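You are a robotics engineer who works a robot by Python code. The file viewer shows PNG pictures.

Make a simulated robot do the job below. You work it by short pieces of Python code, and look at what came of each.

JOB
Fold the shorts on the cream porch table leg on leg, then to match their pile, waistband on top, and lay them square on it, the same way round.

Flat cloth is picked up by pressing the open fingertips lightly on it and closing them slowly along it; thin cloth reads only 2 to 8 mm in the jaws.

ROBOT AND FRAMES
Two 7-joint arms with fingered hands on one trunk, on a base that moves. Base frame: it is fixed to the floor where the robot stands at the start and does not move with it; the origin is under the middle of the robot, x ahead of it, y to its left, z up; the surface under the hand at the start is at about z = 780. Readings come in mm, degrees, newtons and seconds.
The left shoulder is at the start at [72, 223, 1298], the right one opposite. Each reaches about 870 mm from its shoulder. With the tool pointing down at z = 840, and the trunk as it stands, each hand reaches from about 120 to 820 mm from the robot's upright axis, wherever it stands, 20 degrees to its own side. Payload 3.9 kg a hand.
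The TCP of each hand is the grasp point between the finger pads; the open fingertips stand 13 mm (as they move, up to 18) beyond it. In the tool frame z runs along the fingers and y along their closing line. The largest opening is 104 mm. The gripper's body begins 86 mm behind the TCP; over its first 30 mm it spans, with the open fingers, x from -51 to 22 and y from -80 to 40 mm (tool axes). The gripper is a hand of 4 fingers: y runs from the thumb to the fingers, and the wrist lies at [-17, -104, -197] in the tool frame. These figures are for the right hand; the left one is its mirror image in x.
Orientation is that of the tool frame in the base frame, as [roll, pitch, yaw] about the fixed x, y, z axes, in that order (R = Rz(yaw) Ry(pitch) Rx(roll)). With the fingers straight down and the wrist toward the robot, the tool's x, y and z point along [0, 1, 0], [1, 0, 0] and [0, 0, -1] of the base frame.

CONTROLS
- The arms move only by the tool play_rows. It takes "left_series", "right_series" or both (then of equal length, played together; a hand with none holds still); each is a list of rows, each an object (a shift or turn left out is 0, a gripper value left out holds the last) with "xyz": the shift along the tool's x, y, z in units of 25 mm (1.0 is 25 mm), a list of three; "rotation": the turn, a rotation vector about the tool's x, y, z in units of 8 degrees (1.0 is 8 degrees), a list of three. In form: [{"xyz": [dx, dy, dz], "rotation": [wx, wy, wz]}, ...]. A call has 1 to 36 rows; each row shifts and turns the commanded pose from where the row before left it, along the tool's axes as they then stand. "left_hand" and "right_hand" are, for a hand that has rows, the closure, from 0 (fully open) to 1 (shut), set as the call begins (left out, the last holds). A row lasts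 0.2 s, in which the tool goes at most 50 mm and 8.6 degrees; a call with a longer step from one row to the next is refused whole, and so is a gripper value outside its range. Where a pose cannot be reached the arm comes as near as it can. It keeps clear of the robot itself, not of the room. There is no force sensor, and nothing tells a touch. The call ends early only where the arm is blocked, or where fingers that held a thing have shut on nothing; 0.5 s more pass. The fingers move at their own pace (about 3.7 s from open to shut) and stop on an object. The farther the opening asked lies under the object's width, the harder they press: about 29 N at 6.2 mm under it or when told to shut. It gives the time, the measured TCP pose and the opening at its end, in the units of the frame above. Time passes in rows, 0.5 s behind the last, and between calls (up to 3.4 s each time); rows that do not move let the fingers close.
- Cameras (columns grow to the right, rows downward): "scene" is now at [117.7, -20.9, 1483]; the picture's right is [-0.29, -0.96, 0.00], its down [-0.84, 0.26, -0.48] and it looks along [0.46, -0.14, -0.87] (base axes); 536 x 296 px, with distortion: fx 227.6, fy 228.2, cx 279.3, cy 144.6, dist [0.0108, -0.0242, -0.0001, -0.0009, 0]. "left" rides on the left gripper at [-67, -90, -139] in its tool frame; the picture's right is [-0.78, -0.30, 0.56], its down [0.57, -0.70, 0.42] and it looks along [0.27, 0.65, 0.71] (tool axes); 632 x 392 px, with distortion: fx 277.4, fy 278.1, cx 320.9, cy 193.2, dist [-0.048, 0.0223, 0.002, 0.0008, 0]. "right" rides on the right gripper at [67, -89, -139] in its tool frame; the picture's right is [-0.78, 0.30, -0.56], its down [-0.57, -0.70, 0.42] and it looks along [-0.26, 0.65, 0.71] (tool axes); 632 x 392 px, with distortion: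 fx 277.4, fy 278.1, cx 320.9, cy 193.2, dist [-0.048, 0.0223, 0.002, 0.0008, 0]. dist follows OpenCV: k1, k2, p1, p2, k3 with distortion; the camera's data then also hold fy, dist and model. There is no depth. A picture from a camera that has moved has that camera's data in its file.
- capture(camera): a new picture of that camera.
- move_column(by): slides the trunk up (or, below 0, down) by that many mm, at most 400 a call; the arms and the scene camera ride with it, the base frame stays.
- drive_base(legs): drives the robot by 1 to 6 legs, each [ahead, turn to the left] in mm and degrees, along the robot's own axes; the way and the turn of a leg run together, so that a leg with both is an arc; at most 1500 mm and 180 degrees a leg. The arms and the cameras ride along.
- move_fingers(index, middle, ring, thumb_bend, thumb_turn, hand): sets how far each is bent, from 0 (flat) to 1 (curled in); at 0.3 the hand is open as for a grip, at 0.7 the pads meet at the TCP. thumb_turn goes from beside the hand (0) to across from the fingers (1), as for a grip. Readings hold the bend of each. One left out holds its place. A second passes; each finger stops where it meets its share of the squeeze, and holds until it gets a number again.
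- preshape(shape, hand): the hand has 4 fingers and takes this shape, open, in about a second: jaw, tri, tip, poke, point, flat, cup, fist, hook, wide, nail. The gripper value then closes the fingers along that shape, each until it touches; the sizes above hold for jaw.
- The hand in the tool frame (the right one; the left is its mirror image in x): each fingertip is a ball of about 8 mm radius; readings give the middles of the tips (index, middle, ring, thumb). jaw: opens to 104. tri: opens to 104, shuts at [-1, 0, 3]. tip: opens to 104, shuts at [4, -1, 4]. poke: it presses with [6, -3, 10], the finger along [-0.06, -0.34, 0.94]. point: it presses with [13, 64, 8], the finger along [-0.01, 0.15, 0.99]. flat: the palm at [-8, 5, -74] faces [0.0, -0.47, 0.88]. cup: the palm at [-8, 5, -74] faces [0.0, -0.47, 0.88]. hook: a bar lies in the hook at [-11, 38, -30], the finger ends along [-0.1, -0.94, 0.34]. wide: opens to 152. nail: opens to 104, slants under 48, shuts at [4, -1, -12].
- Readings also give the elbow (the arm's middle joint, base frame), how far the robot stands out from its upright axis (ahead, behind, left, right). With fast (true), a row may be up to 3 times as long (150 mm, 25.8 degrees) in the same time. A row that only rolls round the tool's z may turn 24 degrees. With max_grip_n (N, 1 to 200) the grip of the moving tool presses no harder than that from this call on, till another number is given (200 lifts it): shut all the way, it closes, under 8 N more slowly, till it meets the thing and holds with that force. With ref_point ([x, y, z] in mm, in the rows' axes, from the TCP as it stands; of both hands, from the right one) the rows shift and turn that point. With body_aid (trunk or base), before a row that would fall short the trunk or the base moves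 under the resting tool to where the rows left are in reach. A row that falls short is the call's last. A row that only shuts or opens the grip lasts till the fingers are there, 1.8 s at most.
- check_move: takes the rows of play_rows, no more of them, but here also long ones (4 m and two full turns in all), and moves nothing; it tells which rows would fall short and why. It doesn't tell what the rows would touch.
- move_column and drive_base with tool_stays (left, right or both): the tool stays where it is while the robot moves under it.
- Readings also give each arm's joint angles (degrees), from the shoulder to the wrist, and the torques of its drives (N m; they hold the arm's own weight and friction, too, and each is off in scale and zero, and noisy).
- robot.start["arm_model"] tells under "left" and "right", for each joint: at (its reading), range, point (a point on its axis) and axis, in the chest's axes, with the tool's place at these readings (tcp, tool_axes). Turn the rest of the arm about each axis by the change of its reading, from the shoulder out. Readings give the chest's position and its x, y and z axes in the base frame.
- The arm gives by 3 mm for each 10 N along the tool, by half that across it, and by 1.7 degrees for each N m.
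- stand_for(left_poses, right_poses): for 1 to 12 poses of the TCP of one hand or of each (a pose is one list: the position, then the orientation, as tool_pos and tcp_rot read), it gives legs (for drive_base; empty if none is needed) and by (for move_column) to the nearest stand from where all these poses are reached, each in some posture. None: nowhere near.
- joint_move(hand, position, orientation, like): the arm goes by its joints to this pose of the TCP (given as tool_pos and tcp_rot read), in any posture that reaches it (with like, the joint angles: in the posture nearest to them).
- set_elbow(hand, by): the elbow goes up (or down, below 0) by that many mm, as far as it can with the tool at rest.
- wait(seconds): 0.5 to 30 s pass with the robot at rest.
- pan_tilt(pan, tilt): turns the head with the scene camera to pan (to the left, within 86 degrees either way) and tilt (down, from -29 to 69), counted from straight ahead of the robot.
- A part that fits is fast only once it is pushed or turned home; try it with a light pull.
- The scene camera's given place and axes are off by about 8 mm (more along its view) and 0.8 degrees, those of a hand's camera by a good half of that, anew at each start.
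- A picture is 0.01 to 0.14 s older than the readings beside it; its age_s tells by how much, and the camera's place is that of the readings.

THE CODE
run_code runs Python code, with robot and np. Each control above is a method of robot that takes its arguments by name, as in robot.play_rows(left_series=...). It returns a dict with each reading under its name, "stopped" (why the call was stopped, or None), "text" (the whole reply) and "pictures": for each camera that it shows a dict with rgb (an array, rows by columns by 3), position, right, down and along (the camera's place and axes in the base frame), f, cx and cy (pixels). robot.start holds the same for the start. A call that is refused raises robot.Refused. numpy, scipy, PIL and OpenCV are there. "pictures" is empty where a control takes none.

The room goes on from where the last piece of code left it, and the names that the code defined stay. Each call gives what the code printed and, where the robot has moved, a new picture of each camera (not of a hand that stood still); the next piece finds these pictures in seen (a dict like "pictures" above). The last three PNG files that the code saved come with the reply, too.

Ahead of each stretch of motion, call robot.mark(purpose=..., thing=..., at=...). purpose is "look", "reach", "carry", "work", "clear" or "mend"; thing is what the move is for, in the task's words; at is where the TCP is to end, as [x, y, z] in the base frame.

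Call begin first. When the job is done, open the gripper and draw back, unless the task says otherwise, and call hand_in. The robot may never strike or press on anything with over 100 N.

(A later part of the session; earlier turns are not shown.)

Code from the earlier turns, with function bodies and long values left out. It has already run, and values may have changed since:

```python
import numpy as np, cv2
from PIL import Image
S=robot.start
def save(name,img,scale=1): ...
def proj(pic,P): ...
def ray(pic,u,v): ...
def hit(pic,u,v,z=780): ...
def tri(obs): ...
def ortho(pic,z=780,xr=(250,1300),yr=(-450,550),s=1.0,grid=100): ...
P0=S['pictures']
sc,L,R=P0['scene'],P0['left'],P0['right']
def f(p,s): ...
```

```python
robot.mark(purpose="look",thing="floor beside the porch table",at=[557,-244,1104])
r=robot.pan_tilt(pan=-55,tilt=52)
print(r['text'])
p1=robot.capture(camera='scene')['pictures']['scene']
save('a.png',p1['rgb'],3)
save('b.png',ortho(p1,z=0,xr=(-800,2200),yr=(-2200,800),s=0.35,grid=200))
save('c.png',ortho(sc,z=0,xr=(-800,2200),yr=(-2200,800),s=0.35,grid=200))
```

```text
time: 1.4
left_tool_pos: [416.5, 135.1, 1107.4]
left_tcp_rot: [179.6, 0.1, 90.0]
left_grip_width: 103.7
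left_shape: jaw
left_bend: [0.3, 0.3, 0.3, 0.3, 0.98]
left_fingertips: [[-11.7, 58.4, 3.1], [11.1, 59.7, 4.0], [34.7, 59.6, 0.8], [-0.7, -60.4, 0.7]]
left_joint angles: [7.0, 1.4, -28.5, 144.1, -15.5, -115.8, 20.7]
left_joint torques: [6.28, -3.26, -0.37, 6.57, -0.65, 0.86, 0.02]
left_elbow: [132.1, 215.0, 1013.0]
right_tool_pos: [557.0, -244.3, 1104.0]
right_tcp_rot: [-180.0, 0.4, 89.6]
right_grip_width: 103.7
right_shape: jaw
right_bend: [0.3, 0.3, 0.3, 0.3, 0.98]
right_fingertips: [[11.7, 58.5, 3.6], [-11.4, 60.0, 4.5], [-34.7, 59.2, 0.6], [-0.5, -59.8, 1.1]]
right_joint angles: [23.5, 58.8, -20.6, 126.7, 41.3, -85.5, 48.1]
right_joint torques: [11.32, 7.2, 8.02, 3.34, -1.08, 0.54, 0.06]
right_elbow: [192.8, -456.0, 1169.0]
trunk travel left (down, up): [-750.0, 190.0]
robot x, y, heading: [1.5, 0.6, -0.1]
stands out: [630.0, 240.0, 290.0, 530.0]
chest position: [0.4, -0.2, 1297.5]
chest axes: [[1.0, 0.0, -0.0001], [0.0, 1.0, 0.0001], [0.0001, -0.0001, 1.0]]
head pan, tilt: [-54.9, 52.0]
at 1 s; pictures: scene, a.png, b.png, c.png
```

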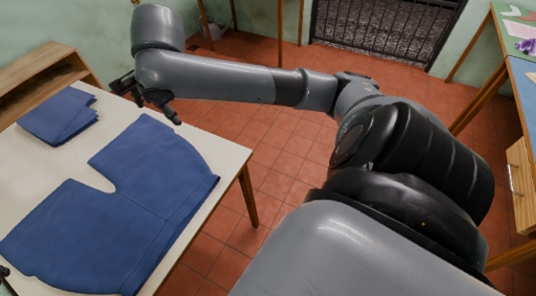

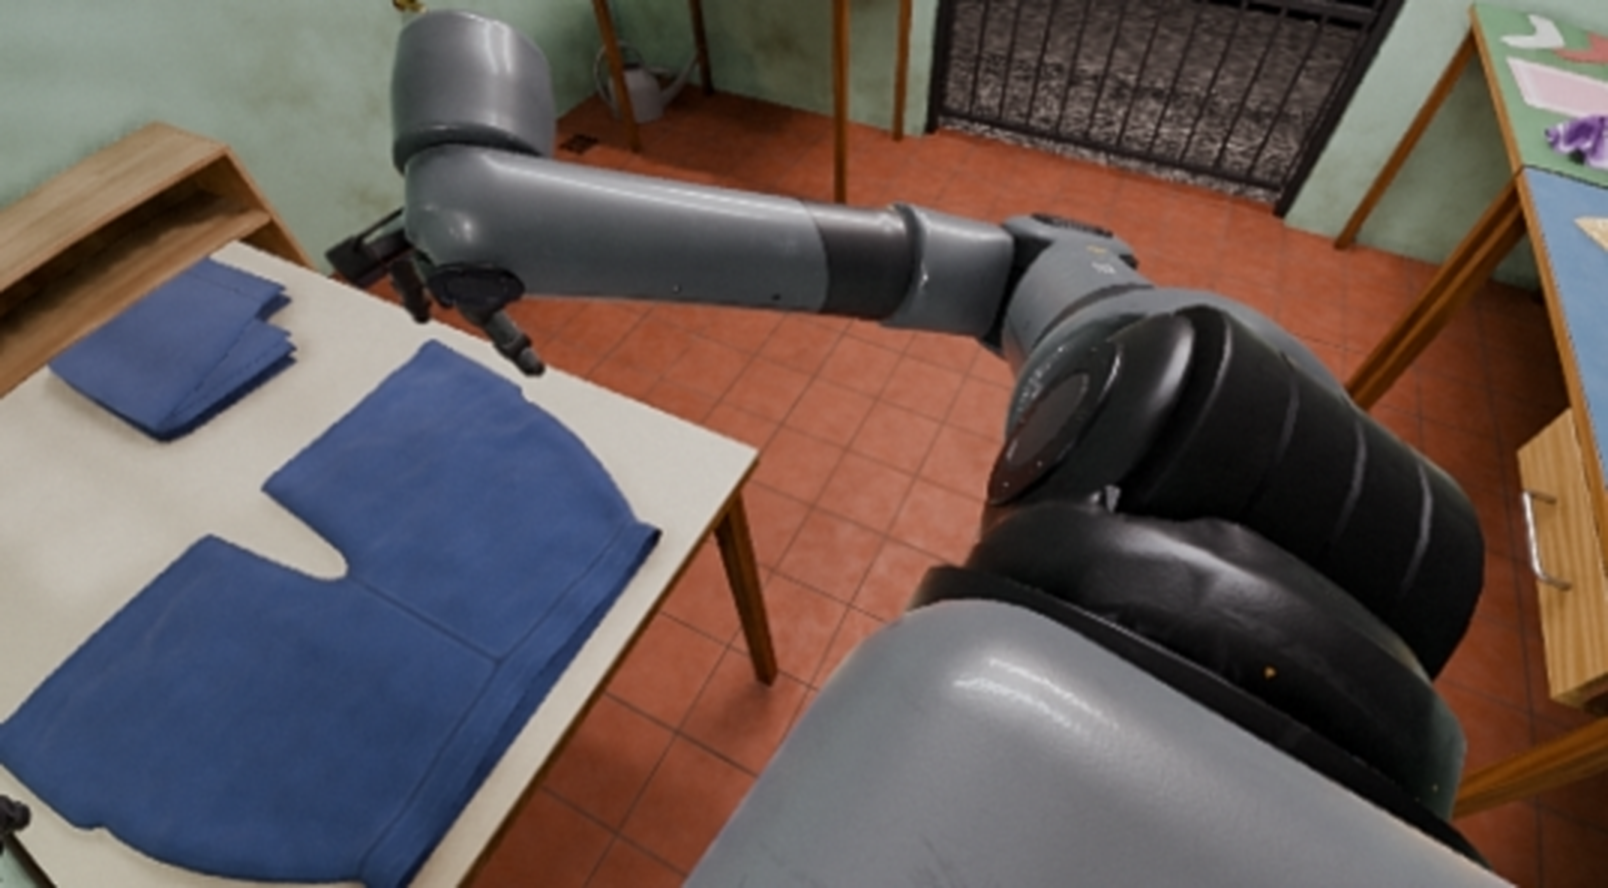

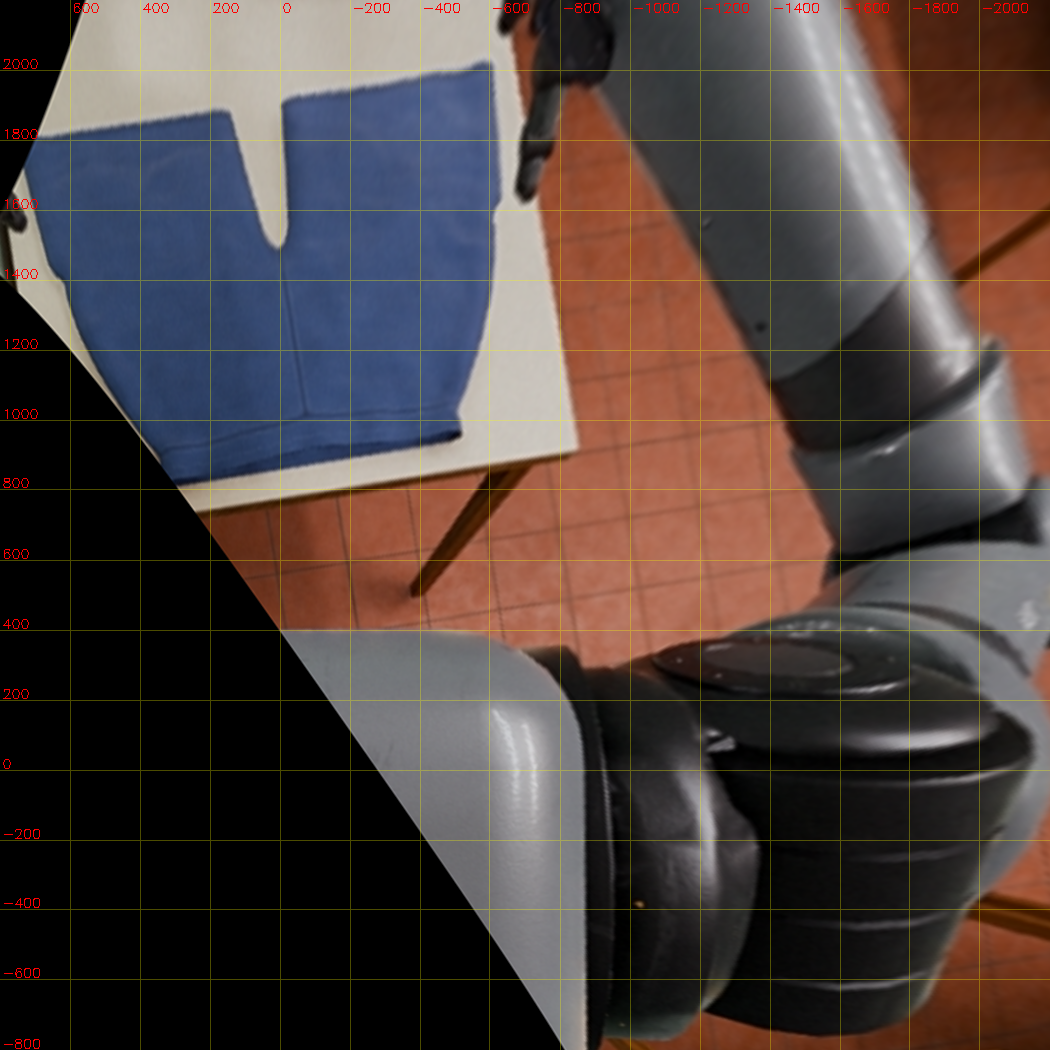

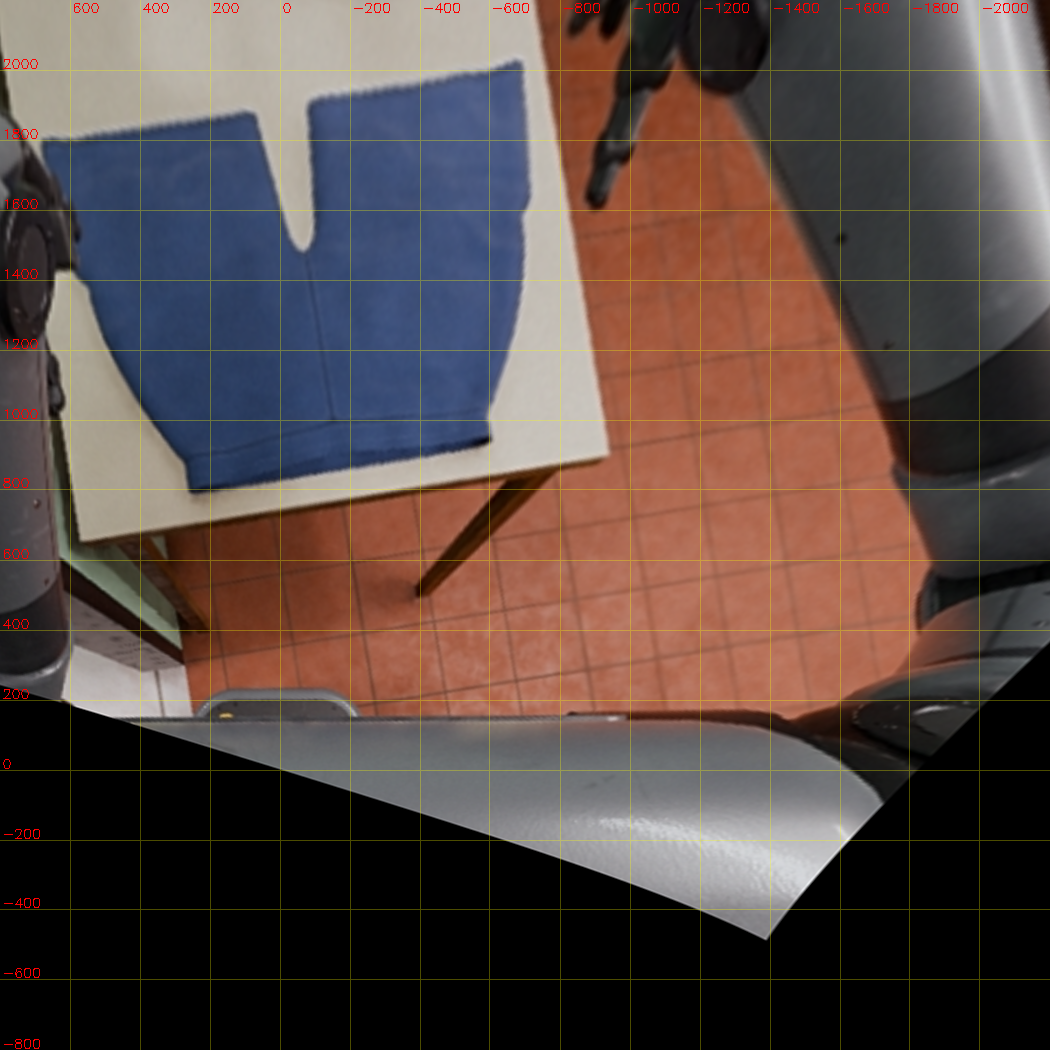

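```python
for n,p,z in [('blue junction',(1520,170),780),('blue near',(1606,530),780),('green far',(1475,5),780),('drawer',(1520,450),600),('leg',(1340,245),0),('stand leg',(840,205),0),('stand leg2',(637,150),0),('table leg',(768,684),0),('corner',(758,451),780),('far corner',(237,240),780),('shelf',(228,150),900)]:
    print(n,hit(p1,*f(p,3),z).round())
print(hit(sc,*f((1086,371),3)).round(),hit(sc,*f((500,634),3)).round(),hit(sc,*f((364,69),3)).round())
print(tri([(p1,*f((758,451),3)),(sc,*f((1086,371),3))]))
from scipy.spatial.transform import Rotation as Rot
from scipy.optimize import least_squares
AM=S['arm_model']
def fk(hand,q,full=False):
    m=AM[hand]; Rm=np.eye(3); t=np.zeros(3); pts=[]
    for i in range(7):
        p=np.array(m['point'][i]); a=np.array(m['axis'][i]); a=a/np.linalg.norm(a)
        pts.append(Rm@p+t)
        Ri=Rot.from_rotvec(a*np.radians(q[i]-m['at'][i])).as_matrix()
        t=t+Rm@(p-Ri@p); Rm=Rm@Ri
    P=Rm@np.array(m['tcp'])+t; A=Rm@np.array(m['tool_axes']).T
    return (P,A,np.array(pts)) if full else (P,A)
def ik(hand,P,A,q0,w=0.02,margin=2):
    rg=np.array(AM[hand]['range']); lo=rg[:,0]+margin; hi=rg[:,1]-margin
    q0=np.clip(q0,lo+.01,hi-.01)
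    def res(q):
        p,a=fk(hand,q)
        return np.r_[p-P,Rot.from_matrix(a@A.T).as_rotvec()*300,w*(q-q0)]
    s=least_squares(res,q0,bounds=(lo,hi))
    r=res(s.x); return s.x,np.linalg.norm(r[:3]),np.degrees(np.linalg.norm(r[3:6])/300)
def Rz(d): return Rot.from_euler('z',d,degrees=True).as_matrix()
def Rx(d): return Rot.from_euler('x',d,degrees=True).as_matrix()
def Ry(d): return Rot.from_euler('y',d,degrees=True).as_matrix()
DOWN=np.array([[0,1,0],[1,0,0],[0,0,-1.]]).T
qR=np.array(S['right_joint angles']);qL=np.array(S['left_joint angles'])
for dz in [0,-100,-200,-300]:
    for tilt in [0,10,20]:
        best=None
        for x in range(700,950,10):
            q,e,a=ik('right',np.array([x,-223,790-(1297.5+dz)]),Ry(-tilt)@DOWN,qR)
            if e<1 and a<.5: best=(x,q.round())
        print(dz,tilt,best)
```

```text
blue junction [ -302. -1835.   780.]
blue near [-444. -946.  780.]
green far [ -161. -2770.   780.]
drawer [ -447. -1263.   600.]
leg [ -203. -2747.     0.]
stand leg [ 1391. -1918.     0.]
stand leg2 [ 2293. -1755.     0.]
table leg [ 501. -376.    0.]
corner [ 488. -441.  780.]
far corner [1509. -275.  780.]
shelf [1539. -354.  900.]
[ 486. -456.  780.] [372. 260. 780.] [1397.  420.  780.]
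(array([ 407.56905672, -363.36955837,  928.63220345]), [0.5, 0.5])
0 0 (750, array([ 59.,  16., -89.,  21.,  71., -21.,  35.]))
0 10 (760, array([ 48.,  15., -50.,  23.,  19., -16.,  45.]))
0 20 (760, array([ 42.,  -0.,  16.,  22., -29.,  -6.,  24.]))
-100 0 (790, array([ 59.,  20., -51.,  29.,  45., -39.,  25.]))
-100 10 (820, array([ 64.,  18., -80.,  21.,  61., -20.,  37.]))
-100 20 (830, array([ 56.,  15., -50.,  18.,  14., -12.,  51.]))
-200 0 (820, array([ 69.,  22., -49.,  29.,  50., -48.,  21.]))
-200 10 (850, array([ 69.,  21., -57.,  24.,  51., -34.,  26.]))
-200 20 (870, array([ 66.,  20., -58.,  23.,  38., -21.,  37.]))
-300 0 (830, array([ 75.,  25., -44.,  33.,  50., -58.,  19.]))
-300 10 (860, array([ 73.,  25., -45.,  33.,  45., -47.,  23.]))
-300 20 (890, array([ 74.,  23., -54.,  26.,  45., -31.,  28.]))
at 1 s; pictures: none, as the robot has not moved
```

```python
TO=np.array([487,-448,0.]); TA=9.0
def T2W(p): return TO+Rz(TA)@np.asarray(p,float)
def W2T(p): return Rz(-TA)@(np.asarray(p,float)-TO)
def Atool(yaw,tilt=0,roll=0):  # yaw: table-frame direction of tool y (thumb->fingers); tilt: tips swing along that direction
    return Rz(yaw)@Ry(-tilt)@Rx(roll)@DOWN
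def ikT(hand,stand,P,A,q0,**k):
    a,b,h,z=stand
    Pc=Rz(-h)@(np.array(P,float)-np.array([a,b,z])); return ik(hand,Pc,Rz(-h)@A,q0,**k)
qR0=np.array([60,25,-45,40,45,-50,20.]);qL0=qR0.copy()
print(fk('left',qL0)[0].round(),fk('right',qR0)[0].round())
for a in [300,350]:
  for h in [90,100,105]:
    for dz in [-150,-220]:
        st=(a,-195,h,1297.5+dz)
        r1=ikT('right',st,[505,655,790],Atool(90),qR0); r2=ikT('left',st,[70,530,790],Atool(90),qL0)
        print(st,r1[0].round(),round(r1[1],1),'|',r2[0].round(),round(r2[1],1))
def sim(legs,p=(0,0,0)):
    x,y,h=p; out=[]
    for d,t in legs:
        for i in range(50):
            hm=np.radians(h+t/100); x+=d/50*np.cos(hm); y+=d/50*np.sin(hm); h+=t/50; out.append((x,y,h))
    return np.array(out)
```

```text
[ 793.  225. -348.] [ 793. -225. -348.]
(300, -195, 90, 1147.5) [ 75.  19. -96.  21.  89. -32.  27.] 27.9 | [ 41.  36. -40.  73.  32. -58.  37.] 0.0
(300, -195, 90, 1077.5) [ 81.  21. -90.  21.  89. -39.  23.] 15.5 | [ 45.  40. -37.  80.  36. -66.  37.] 0.0
(300, -195, 100, 1147.5) [ 69.  29. -75.  21.  77. -37.  21.] 0.6 | [ 53.  22. -47.  58.  34. -54.  33.] 0.0
(300, -195, 100, 1077.5) [ 61.  35. -40.  40.  45. -54.  24.] 0.0 | [ 56.  26. -45.  66.  36. -63.  33.] 0.0
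(300, -195, 105, 1147.5) [ 53.  38. -39.  40.  44. -47.  26.] 0.0 | [ 59.  14. -50.  48.  36. -51.  30.] 0.0
(300, -195, 105, 1077.5) [ 53.  44. -36.  51.  44. -56.  28.] 0.0 | [ 62.  18. -48.  57.  38. -60.  31.] 0.0
(350, -195, 90, 1147.5) [  77.   15. -101.   21.   89.  -32.   34.] 29.2 | [ 40.  40. -38.  72.  36. -55.  32.] 0.0
(350, -195, 90, 1077.5) [ 82.  16. -94.  21.  89. -39.  29.] 16.7 | [ 43.  44. -35.  79.  40. -64.  32.] 0.0
(350, -195, 100, 1147.5) [ 71.  25. -82.  21.  78. -37.  29.] 0.8 | [ 53.  26. -46.  57.  38. -52.  27.] 0.0
(350, -195, 100, 1077.5) [ 63.  30. -42.  39.  42. -54.  29.] 0.0 | [ 55.  30. -43.  66.  40. -61.  28.] 0.0
(350, -195, 105, 1147.5) [ 55.  34. -41.  40.  40. -48.  32.] 0.0 | [ 59.  17. -49.  47.  41. -49.  23.] 0.0
(350, -195, 105, 1077.5) [ 55.  39. -38.  51.  40. -58.  33.] 0.0 | [ 61.  22. -46.  57.  42. -58.  25.] 0.0
at 1 s; pictures: none, as the robot has not moved
```

```python
s0=W2T([0,0,0]); print(s0)
def mk(v): return [[90,-76],[v[0],0],[v[1],95],[v[2],95]]
def res(v):
    e=sim(mk(v),(s0[0],s0[1],-9))[-1]; return [e[0]-378,e[1]+315,0.05*(v[1]-v[2])]
v=least_squares(res,[800,500,500]).x; legs=mk(v.round()); print(legs)
tr=sim(legs,(s0[0],s0[1],-9))
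dist=np.hypot(np.minimum(tr[:,0],0),np.minimum(tr[:,1],0)); print(dist.min(),tr[::20].round(),tr[-1])
# sweep of right elbow / hands in world
for nm,off in [('relbow',(193,-530)),('rhand',(630,-245))]:
    W=np.array([T2W([x,y,0])[:2]+(Rz(h+9)@[*off,0])[:2] for x,y,h in tr]); print(nm,W.min(0).round(),W.max(0).round())
```

```text
[-410.92158153  518.66796106    0.        ]
[[90, -76], [np.float64(891.0), 0], [np.float64(553.0), 95], [np.float64(553.0), 95]]
312.76462252367855 [[-409.  518.  -11.]
 [-377.  503.  -41.]
 [-357.  473.  -71.]
 [-337.  262.  -85.]
 [-306.  -93.  -85.]
 [-275. -441.  -83.]
 [-180. -636.  -45.]
 [  15. -732.   -7.]
 [ 227. -687.   31.]
 [ 367. -521.   69.]] [ 378.15366369 -314.649279    105.        ]
relbow [ -402. -1720.] [1490. -308.]
rhand [  -19. -1691.] [1460.  -24.]
at 1 s; pictures: none, as the robot has not moved
```

```python
def mk(v): return [[90,-76],[v[0],0],[500,85],[v[1],0],[280,105]]
def res(v):
    e=sim(mk(v),(s0[0],s0[1],-9))[-1]; return [e[0]-378,e[1]+320]
v=least_squares(res,[600,200]).x; legs=[[float(round(a)),float(b)] for a,b in mk(v)]; print(legs)
tr=sim(legs,(s0[0],s0[1],-9))
dist=np.hypot(np.minimum(tr[:,0],0),np.minimum(tr[:,1],0)); print(dist.min(),tr[-1])
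assert dist.min()>300
endtcp=T2W([378,-320,0])+Rz(114)@np.array([557,-244,1104])
robot.mark(purpose="reach",thing="shorts",at=[float(x) for x in endtcp.round()])
r=robot.drive_base(legs=legs); print(r['text'])
r=robot.pan_tilt(pan=-15,tilt=56)
x,y,h=r['robot x, y, heading']; print(W2T([x,y,0]),h-TA)
```

```text
[[90.0, -76.0], [665.0, 0.0], [500.0, 85.0], [191.0, 0.0], [280.0, 105.0]]
312.7628109859938 [ 378.371266   -320.23136638  105.        ]
time: 17.6
left_tool_pos: [621.2, -388.9, 1107.8]
left_tcp_rot: [179.6, 0.1, -158.1]
left_grip_width: 103.7
left_shape: jaw
left_bend: [0.3, 0.3, 0.3, 0.3, 0.98]
left_fingertips: [[-11.7, 58.4, 3.1], [11.1, 59.7, 4.0], [34.7, 59.6, 0.8], [-0.7, -60.4, 0.7]]
left_joint angles: [7.0, 1.4, -28.4, 144.2, -15.5, -115.7, 20.6]
left_joint torques: [6.29, -3.07, -0.33, 6.61, -0.7, 0.86, 0.04]
left_elbow: [654.1, -681.9, 1013.1]
right_tool_pos: [921.1, -116.9, 1104.0]
right_tcp_rot: [180.0, 0.4, -158.5]
right_grip_width: 103.7
right_shape: jaw
right_bend: [0.3, 0.3, 0.3, 0.3, 0.98]
right_fingertips: [[11.7, 58.5, 3.6], [-11.4, 60.0, 4.5], [-35.3, 59.6, 0.3], [-0.5, -59.8, 1.1]]
right_joint angles: [23.6, 58.8, -20.7, 126.8, 41.3, -85.6, 48.1]
right_joint torques: [10.93, 7.29, 8.1, 3.4, -1.1, 0.63, 0.06]
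right_elbow: [1253.1, -375.9, 1169.0]
trunk travel left (down, up): [-750.0, 190.0]
robot x, y, heading: [901.4, -724.5, 111.6]
stands out: [630.0, 240.0, 290.0, 530.0]
chest position: [902.3, -724.5, 1297.5]
chest axes: [[-0.3728, 0.9279, 0.0003], [-0.9279, -0.3728, 0.0002], [0.0004, -0.0002, 1.0]]
head pan, tilt: [-54.9, 52.0]
cut short: leg 3, 5
[ 366.04391876 -337.92226849    0.        ] 102.6
at 19 s; pictures: scene, right, left
```

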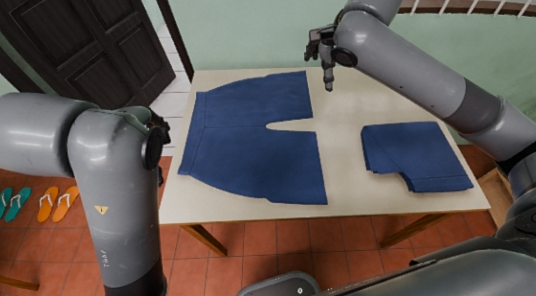

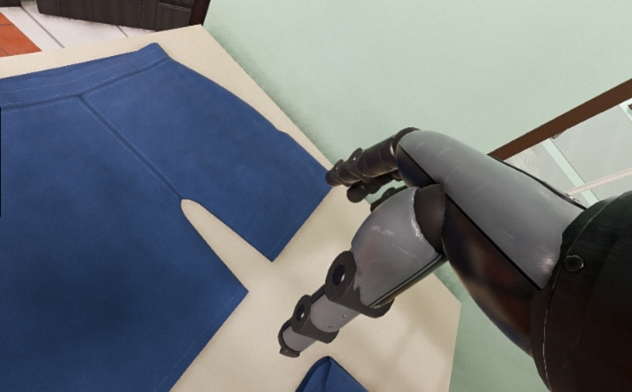

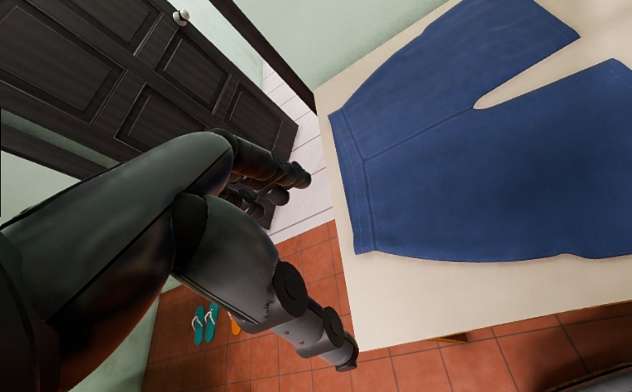

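```python
P2={k:dict(v) for k,v in seen.items()}; r2=r
print(r['stopped'])
for k in ['scene','left','right']:
    save(k+'_big.png',P2[k]['rgb'],3 if k=='scene' else 2.5)
```

```text
None
at 19 s; pictures: scene_big.png, left_big.png, right_big.png
```

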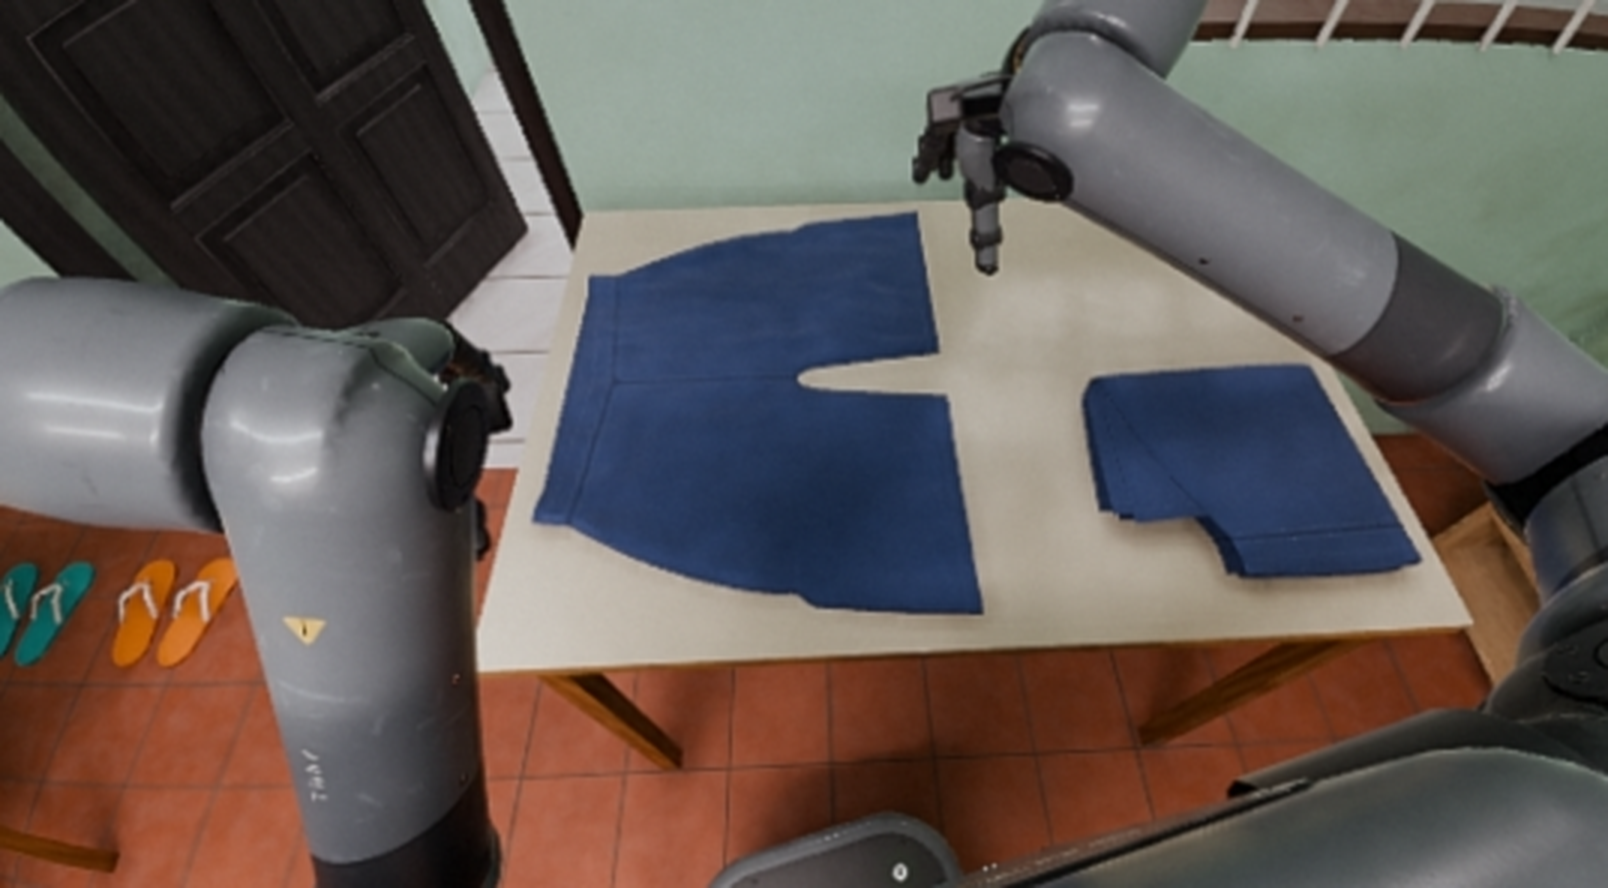

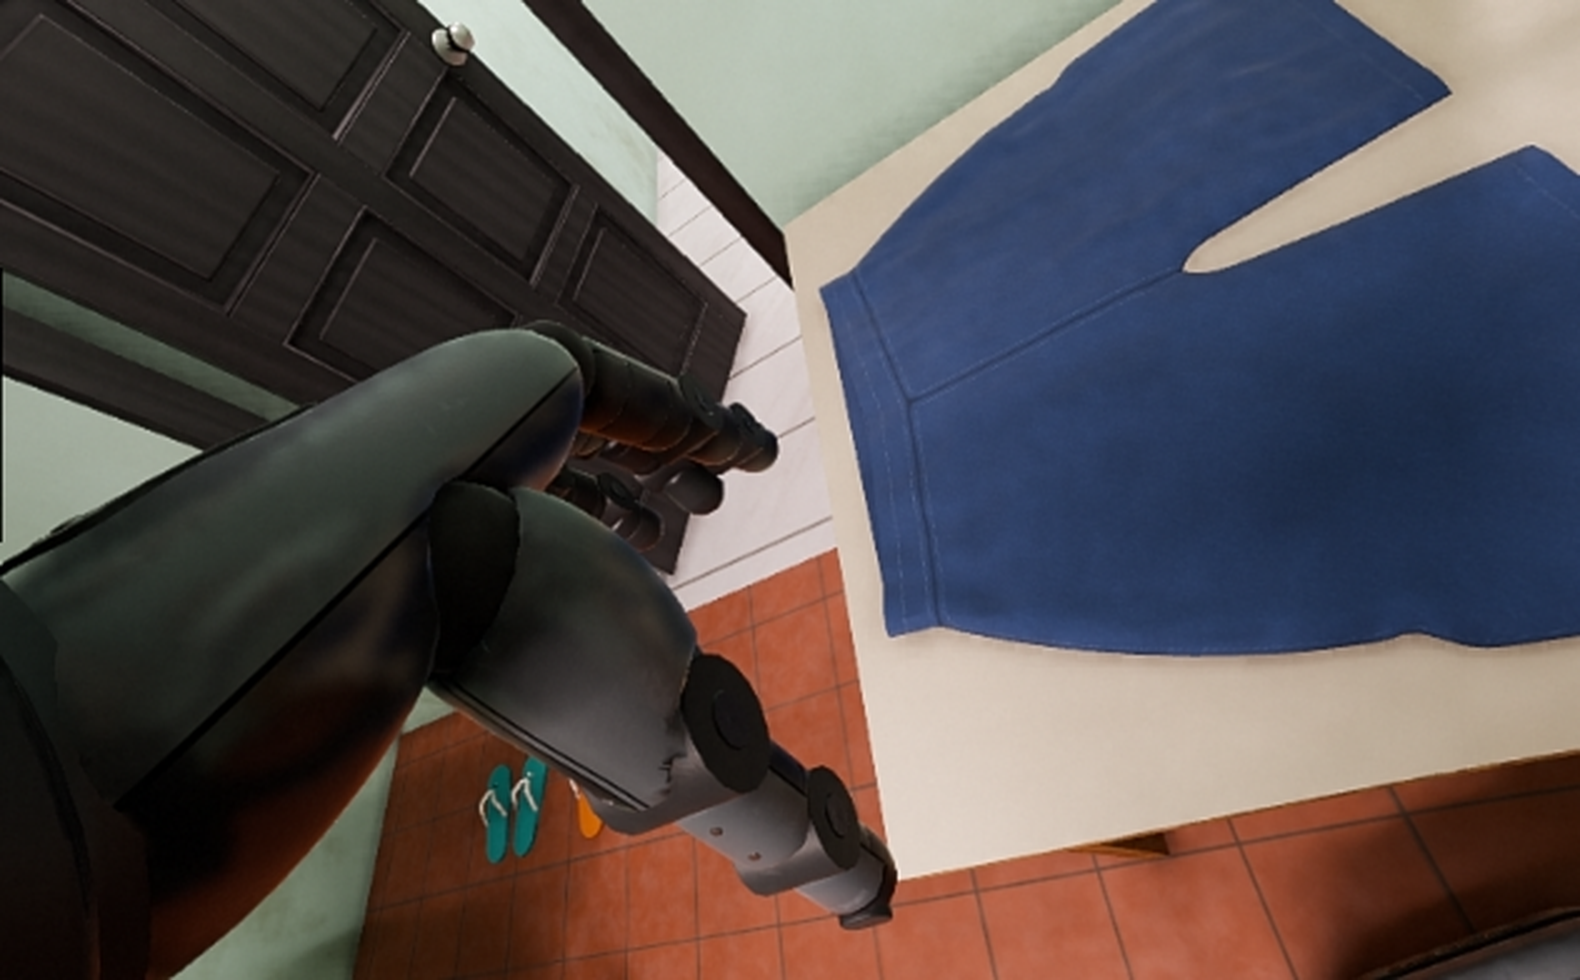

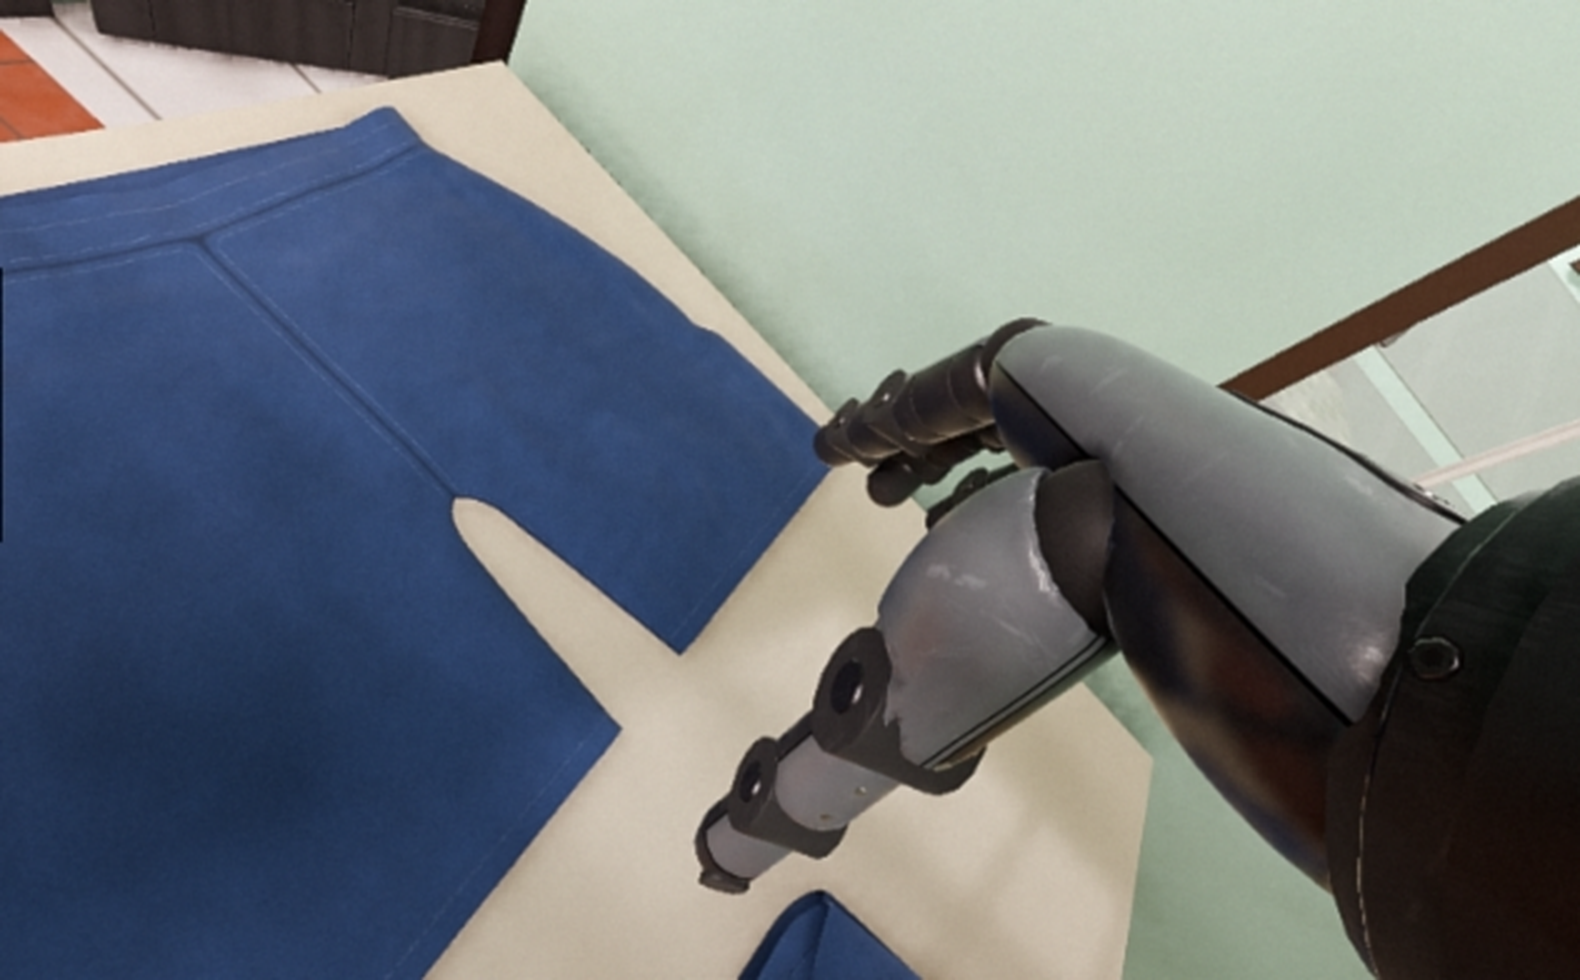

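```python
views={'s0':(sc,'scene',3,0),'s1':(p1,'scene',3,0),'l0':(L,'left',2.5,0),'r0':(R,'right',2.5,0),
       's2':(P2['scene'],'scene',3,1),'l2':(P2['left'],'left',2.5,1),'r2':(P2['right'],'right',2.5,1)}
obs={
'T00':{'s0':(1086,371),'s1':(758,451)},
'T01':{'s0':(500,634),'l0':(967,914),'s2':(583,212),'l2':(783,227),'r2':(502,60)},
'T11':{'s0':(364,69),'l0':(602,260),'r2':(1153,760)},
'T10':{'s1':(237,240),'r0':(895,178),'s2':(1472,625)},
'crotch':{'s0':(713,282),'s1':(346,575),'l0':(1055,274),'r0':(440,376),'s2':(797,378),'l2':(1183,268),'r2':(456,498)},
'Lin':{'s0':(641,198),'s1':(209,534),'l0':(908,225),'r0':(507,205),'s2':(939,352),'l2':(1452,93),'r2':(681,655)},
'Rin':{'s0':(689,180),'s1':(262,488),'l0':(959,175),'r0':(582,249),'s2':(947,396),'l2':(1533,144),'r2':(621,728)},
'band':{'s0':(785,413),'s1':(498,662),'l0':(1298,421),'r0':(232,673),'s2':(615,383),'l2':(910,401),'r2':(202,241)},
'Rout':{'s0':(863,120),'s1':(433,339),'r0':(831,402),'s2':(983,613)},
'Lout':{'s0':(436,261),'s2':(917,212)},
'Rw':{'s0':(960,388),'s1':(661,533),'r0':(539,899),'s2':(533,521),'l2':(889,637)},
'Lw':{'s0':(638,533),'l0':(1119,710),'s2':(590,276),'l2':(820,290),'r2':(390,105)},
'pw':{'s1':(285,287),'r0':(856,229),'s2':(1243,572)},
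'psw':{'s1':(207,257),'r0':(870,157),'s2':(1420,561)},
'psf':{'s1':(48,366),'r0':(713,30),'s2':(1309,365),'l0':(770,72)},
}
names=list(obs)
def corr(pic,e,dbase=None,c=None):
    Rm=np.array([pic['right'],pic['down'],pic['along']]).T
    R2=Rm@Rot.from_rotvec(np.radians(e[3:])).as_matrix(); p=np.array(pic['position'])+Rm@e[:3]
    if dbase is not None:
        Q=Rz(dbase[2]); p=Q@(p-c)+c+np.array([dbase[0],dbase[1],0]); R2=Q@R2
    q=dict(pic); q.update(position=p,right=R2[:,0],down=R2[:,1],along=R2[:,2]); return q
cb=np.array([902.3,-724.5,0])
X0=[tri([(views[v][0],*f(p,views[v][2])) for v,p in obs[n].items()])[0] for n in names]
X0[0]=np.array([487,-448,780.])
def unpack(x): return {'scene':x[0:6],'left':x[6:12],'right':x[12:18]},x[18:21],x[21],x[22:].reshape(-1,3)
def res(x):
    E,db,h,X=unpack(x); out=[]
    cams={v:corr(p,E[c],db if st else None,cb) for v,(p,c,s,st) in views.items()}
    for n,Xi in zip(names,X):
        for v,p in obs[n].items(): out+=list((proj(cams[v],Xi)-f(p,views[v][2]))/0.6)
        if n[0]=='T': out.append((Xi[2]-h)/0.5)
    out+=list(E['scene']/[5,5,8,.6,.6,.6])+list(E['left']/[4,4,5,.5,.5,.5])+list(E['right']/[4,4,5,.5,.5,.5])+list(db/[3,3,.3])
    return np.nan_to_num(np.array(out),nan=50)
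sol=least_squares(res,np.r_[np.zeros(21),780,np.ravel(X0)],loss='soft_l1')
E,db,h,X=unpack(sol.x); np.set_printoptions(precision=2,suppress=True,linewidth=160)
print(E,db,h,np.sqrt(np.mean(sol.fun**2)))
cov=np.linalg.inv(sol.jac.T@sol.jac); print(np.sqrt(np.diag(cov))[:22])
for n,Xi in zip(names,X): print(n,Xi.round(1),W2T(Xi).round(1))
```

```text
{'scene': array([ 1.85, -0.89, 23.33,  0.24, -0.05,  0.58]), 'left': array([ 7.09, -4.74, -1.4 , -0.59,  0.19,  0.46]), 'right': array([ -4.18,  -4.41, -17.21,  -0.02,  -0.2 ,  -0.06])} [ 0.98 -0.22  0.05] 789.3699453414332 0.821304020369547
[2.55 3.49 4.28 0.18 0.16 0.17 3.88 3.39 3.47 0.29 0.2  0.24 3.17 3.2  4.07 0.19 0.21 0.2  3.11 2.85 0.14 6.68]
T00 [ 483.5 -443.5  789.4] [ -2.7   5.  789.4]
T01 [381.3 242.1 789.4] [  3.6 698.1 789.4]
T11 [1384.5  396.3  789.3] [1018.5  693.5  789.3]
T10 [1488.2 -291.8  789.4] [1013.3   -2.4  789.4]
crotch [755.1 -51.1 791.2] [326.9 350.1 791.2]
Lin [935.2  11.4 790.7] [514.6 383.6 790.7]
Rin [946.9 -58.  792.3] [515.3 313.2 792.3]
band [530.9 -85.2 796.2] [100.1 351.5 796.2]
Rout [ 989.1 -334.   796.3] [513.8  34.1 796.3]
Lout [893.2 286.5 797.4] [516.1 661.9 797.4]
Rw [ 499.  -287.8  797.7] [ 36.9 156.3 797.7]
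Lw [437.7  98.  798. ] [ 36.7 547.  798. ]
pw [1249.8 -268.4  815.7] [781.5  58.1 815.7]
psw [1438.  -236.9  811.9] [972.4  59.8 811.9]
psf [1388.7   18.2  817.4] [963.6 319.4 817.4]
at 19 s; pictures: none, as the robot has not moved
```

```python
def pose(r,hand): return np.array(r[hand+'_tool_pos'],float),Rot.from_euler('xyz',r[hand+'_tcp_rot'],degrees=True).as_matrix()
def tipsW(r,hand):
    p,A=pose(r,hand); return p+np.array(r[hand+'_fingertips'])@A.T
def drawtips(pic,pics,r,hands,box,s):
    im=np.array(Image.fromarray(pic['rgb'][box[1]:box[3],box[0]:box[2]]).resize(((box[2]-box[0])*s,(box[3]-box[1])*s),Image.LANCZOS))
    im=(255*(im/255.)**0.6).astype(np.uint8)
    for pc,col in zip(pics,[(255,0,0),(0,255,0)]):
      for hd in hands:
        for t in tipsW(r,hd):
            uv=proj(pc,t); rad=8*pc['f']/((t-pc['position'])@pc['along'])
            if np.isnan(uv).any(): continue
            cv2.circle(im,(int((uv[0]-box[0]+.5)*s),int((uv[1]-box[1]+.5)*s)),int(rad*s),col,1)
    return im
save('a.png',drawtips(P2['right'],[P2['right'],corr(P2['right'],E['right'])],r2,['right'],(250,130,420,380),5))
save('b.png',drawtips(P2['left'],[P2['left'],corr(P2['left'],E['left'])],r2,['left'],(215,130,385,385),5))
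save('c.png',drawtips(P2['scene'],[P2['scene'],corr(P2['scene'],E['scene'])],r2,['right','left'],(285,20,365,105),10))
```

```text
at 19 s; pictures: a.png, b.png, c.png
```

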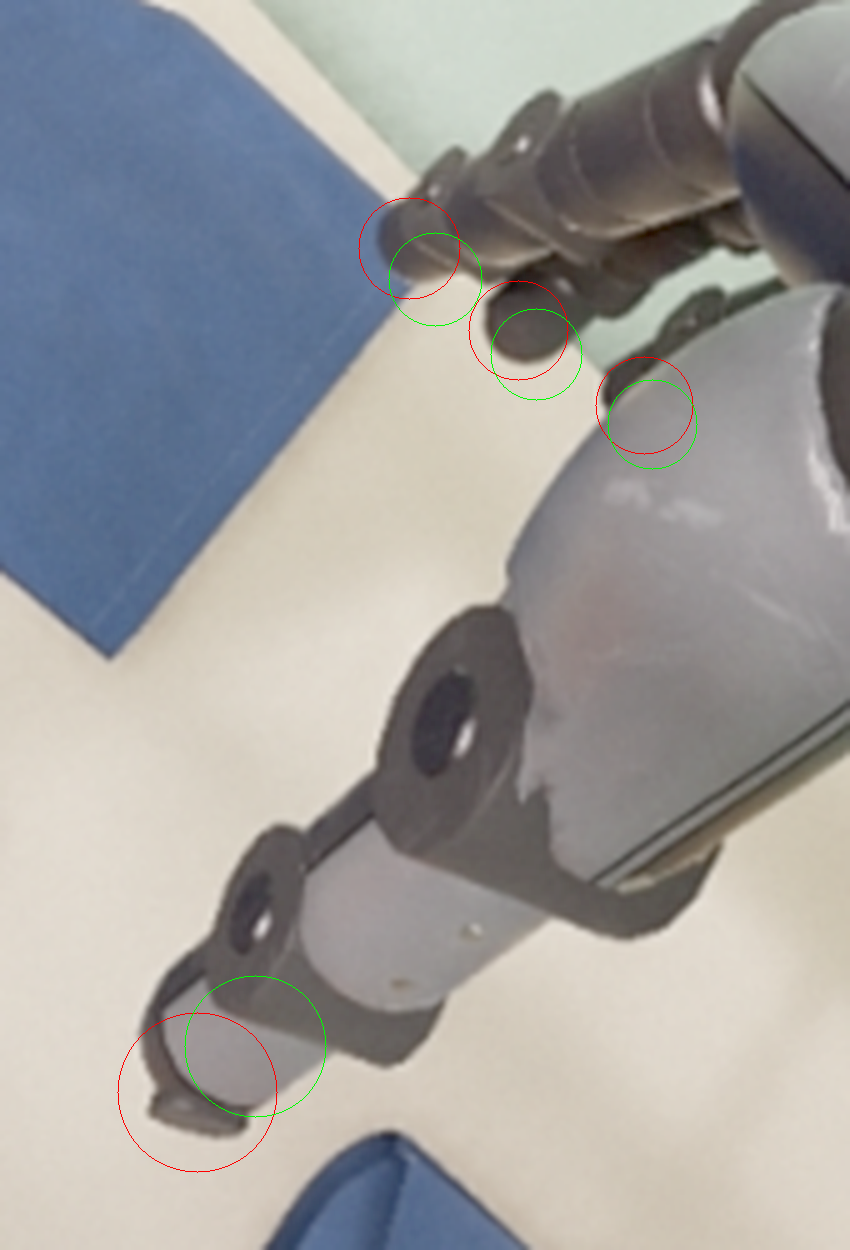

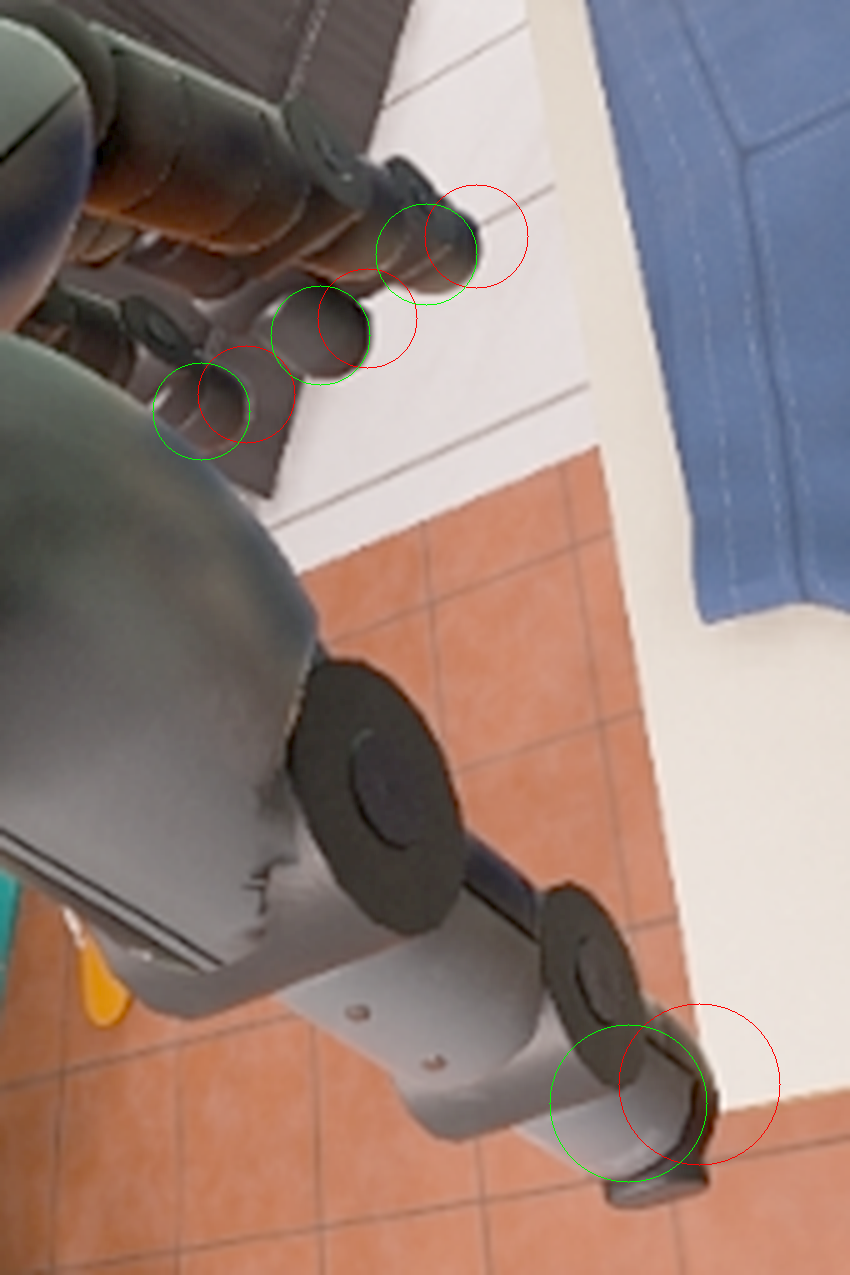

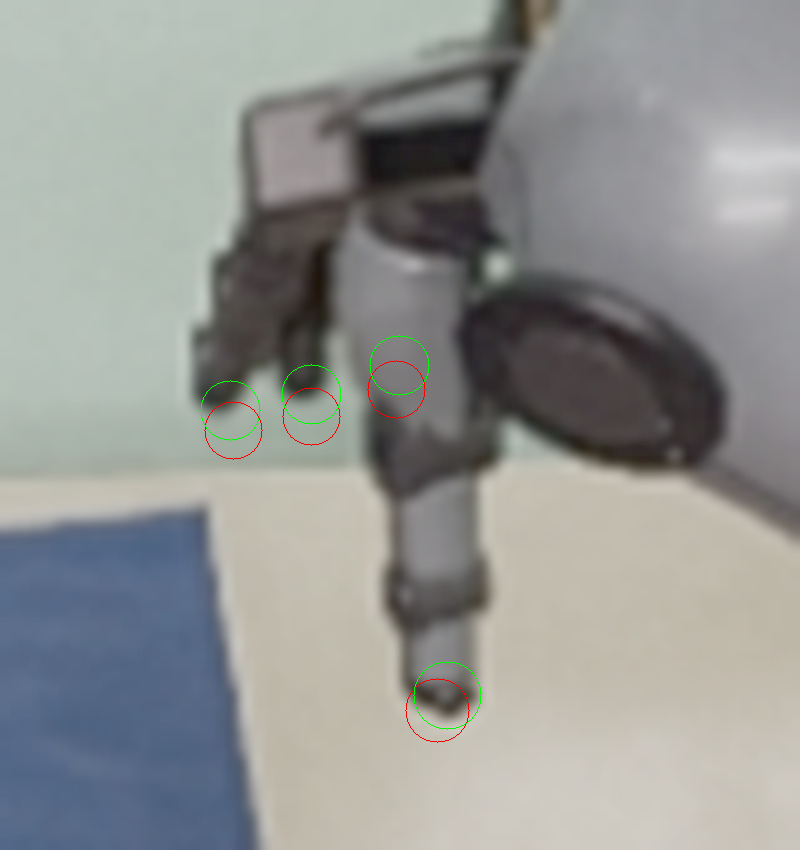

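```python
obs['leg']={'s0':(950,572),'s1':(768,684),'s2':(680,768)}
tipobs={'right':[(333.1,177.5,.7),(355.1,193.5,.7),(378.5,209.1,1.5),(293,338,4)],'left':[(301.9,179.5,.7),(279.9,196.5,.7),(255.9,210.5,1.),(342,350,4)]}
names=list(obs)
X0=list(X)+[np.array([501,-376,0.])]
def unpack(x): return {'scene':x[0:6],'left':x[6:12],'right':x[12:18]},x[18:21],x[21],{'left':x[22:28],'right':x[28:34]},x[34:].reshape(-1,3)
def res(x):
    E,db,h,Ea,X=unpack(x); out=[]
    cams={v:corr(corr(p,Ea[c]) if c!='scene' else p,E[c],db if st else None,cb) for v,(p,c,s,st) in views.items()}
    for n,Xi in zip(names,X):
        for v,p in obs[n].items(): out+=list((proj(cams[v],Xi)-f(p,views[v][2]))/(0.6 if n!='leg' else 1.5))
        if n[0]=='T': out.append((Xi[2]-h)/0.5)
        if n=='leg': out.append(Xi[2]/3)
    for hd in ['left','right']:
        c=corr(P2[hd],E[hd])
        for t,o in zip(tipsW(r2,hd),tipobs[hd]): out+=list((proj(c,t)-o[:2])/o[2])
        out+=list(Ea[hd]/[2.5,2.5,2.5,.3,.3,.3])
    out+=list(E['scene']/[5,5,12,.6,.6,.6])+list(E['left']/[4,4,7,.5,.5,.5])+list(E['right']/[4,4,7,.5,.5,.5])+list(db/[2,2,.2])
    return np.nan_to_num(np.array(out),nan=50)
sol=least_squares(res,np.r_[np.zeros(21),780,np.zeros(12),np.ravel(X0)],loss='soft_l1')
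E,db,h,Ea,X=unpack(sol.x)
print(E,db,h,Ea,np.sqrt(np.mean(sol.fun**2)))
cov=np.linalg.inv(sol.jac.T@sol.jac); print(np.sqrt(np.diag(cov))[:22])
for n,Xi in zip(names,X): print(n,Xi.round(1),W2T(Xi).round(1))
def cam(pic,name):
    q=corr(pic,E[name]); 
    q['position']=W2T(q['position'])
    for k in ['right','down','along']: q[k]=Rz(-TA)@q[k]
    return q
def top(pic,z,ar=(-50,1060),br=(-50,750),s=1.3,grid=50,gamma=0.75):
    As=np.arange(ar[0],ar[1],1/s); Bs=np.arange(br[1],br[0],-1/s)
    A,B=np.meshgrid(As,Bs)
    uv=np.nan_to_num(proj(pic,np.stack([A,B,np.full_like(A,z,dtype=float)],-1)),nan=-100).astype(np.float32)
    im=cv2.remap(pic['rgb'],uv[...,0],uv[...,1],cv2.INTER_CUBIC); im=(255*(im/255.)**gamma).astype(np.uint8)
    if grid:
        ov=im.copy()
        for a in range(int(np.ceil(ar[0]/grid)*grid),int(ar[1]),grid):
            c=int(round((a-ar[0])*s)); cv2.line(ov,(c,0),(c,im.shape[0]),(255,255,0),1)
            for I in (im,ov): cv2.putText(I,str(a),(c+2,12),0,0.42,(255,0,0),1)
        for b in range(int(np.ceil(br[0]/grid)*grid),int(br[1]),grid):
            rr=int(round((br[1]-b)*s)); cv2.line(ov,(0,rr),(im.shape[1],rr),(255,255,0),1)
            for I in (im,ov): cv2.putText(I,str(b),(2,rr-2),0,0.42,(255,0,0),1)
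        im=cv2.addWeighted(im,0.75,ov,0.25,0)
    return im
save('a.png',top(cam(P2['scene'],'scene'),h+4))
save('b.png',top(cam(P2['right'],'right'),h+4))
save('c.png',top(cam(P2['left'],'left'),h+4))
```

```text
{'scene': array([ 2.1 ,  0.37, 24.93,  0.29, -0.05,  0.59]), 'left': array([ 5.88, -3.69, -0.44, -0.45,  0.14,  0.32]), 'right': array([-1.57,  1.08, -9.25, -0.11, -0.15, -0.03])} [ 0.02 -0.49  0.06] 788.7285307743456 {'left': array([ 2.18, -0.95, -0.4 , -0.15,  0.06,  0.16]), 'right': array([-2.72, -4.23, -6.95,  0.11, -0.09,  0.  ])} 0.7644761013820653
[2.4  3.06 3.1  0.17 0.15 0.15 1.22 1.49 2.2  0.38 0.29 0.33 1.27 1.24 3.64 0.3  0.3  0.28 1.95 1.97 0.12 4.92]
T00 [ 483.1 -443.5  788.7] [ -3.1   5.1 788.7]
T01 [381.2 241.4 788.8] [  3.3 697.4 788.8]
T11 [1382.9  394.9  788.7] [1016.8  692.4  788.7]
T10 [1486.4 -292.2  788.7] [1011.4   -2.4  788.7]
crotch [754.7 -51.6 790.4] [326.4 349.6 790.4]
Lin [934.6  10.7 790. ] [513.8 383.  790. ]
Rin [946.2 -58.6 791.7] [514.5 312.7 791.7]
band [530.6 -85.7 795.4] [ 99.8 351.  795.4]
Rout [ 988.1 -334.2  795.7] [512.7  34.  795.7]
Lout [892.4 285.6 796.9] [515.2 661.2 796.9]
Rw [ 498.7 -288.1  796.9] [ 36.6 156.1 796.9]
Lw [437.5  97.4 797.3] [ 36.4 546.4 797.3]
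pw [1248.2 -268.8  815.2] [779.9  57.9 815.2]
psw [1436.1 -237.4  811.5] [970.4  59.6 811.5]
psf [1387.1   17.4  816.8] [961.8 318.9 816.8]
leg [ 518.4 -398.2   -0.7] [38.8 44.2 -0.7]
at 19 s; pictures: a.png, b.png, c.png
```

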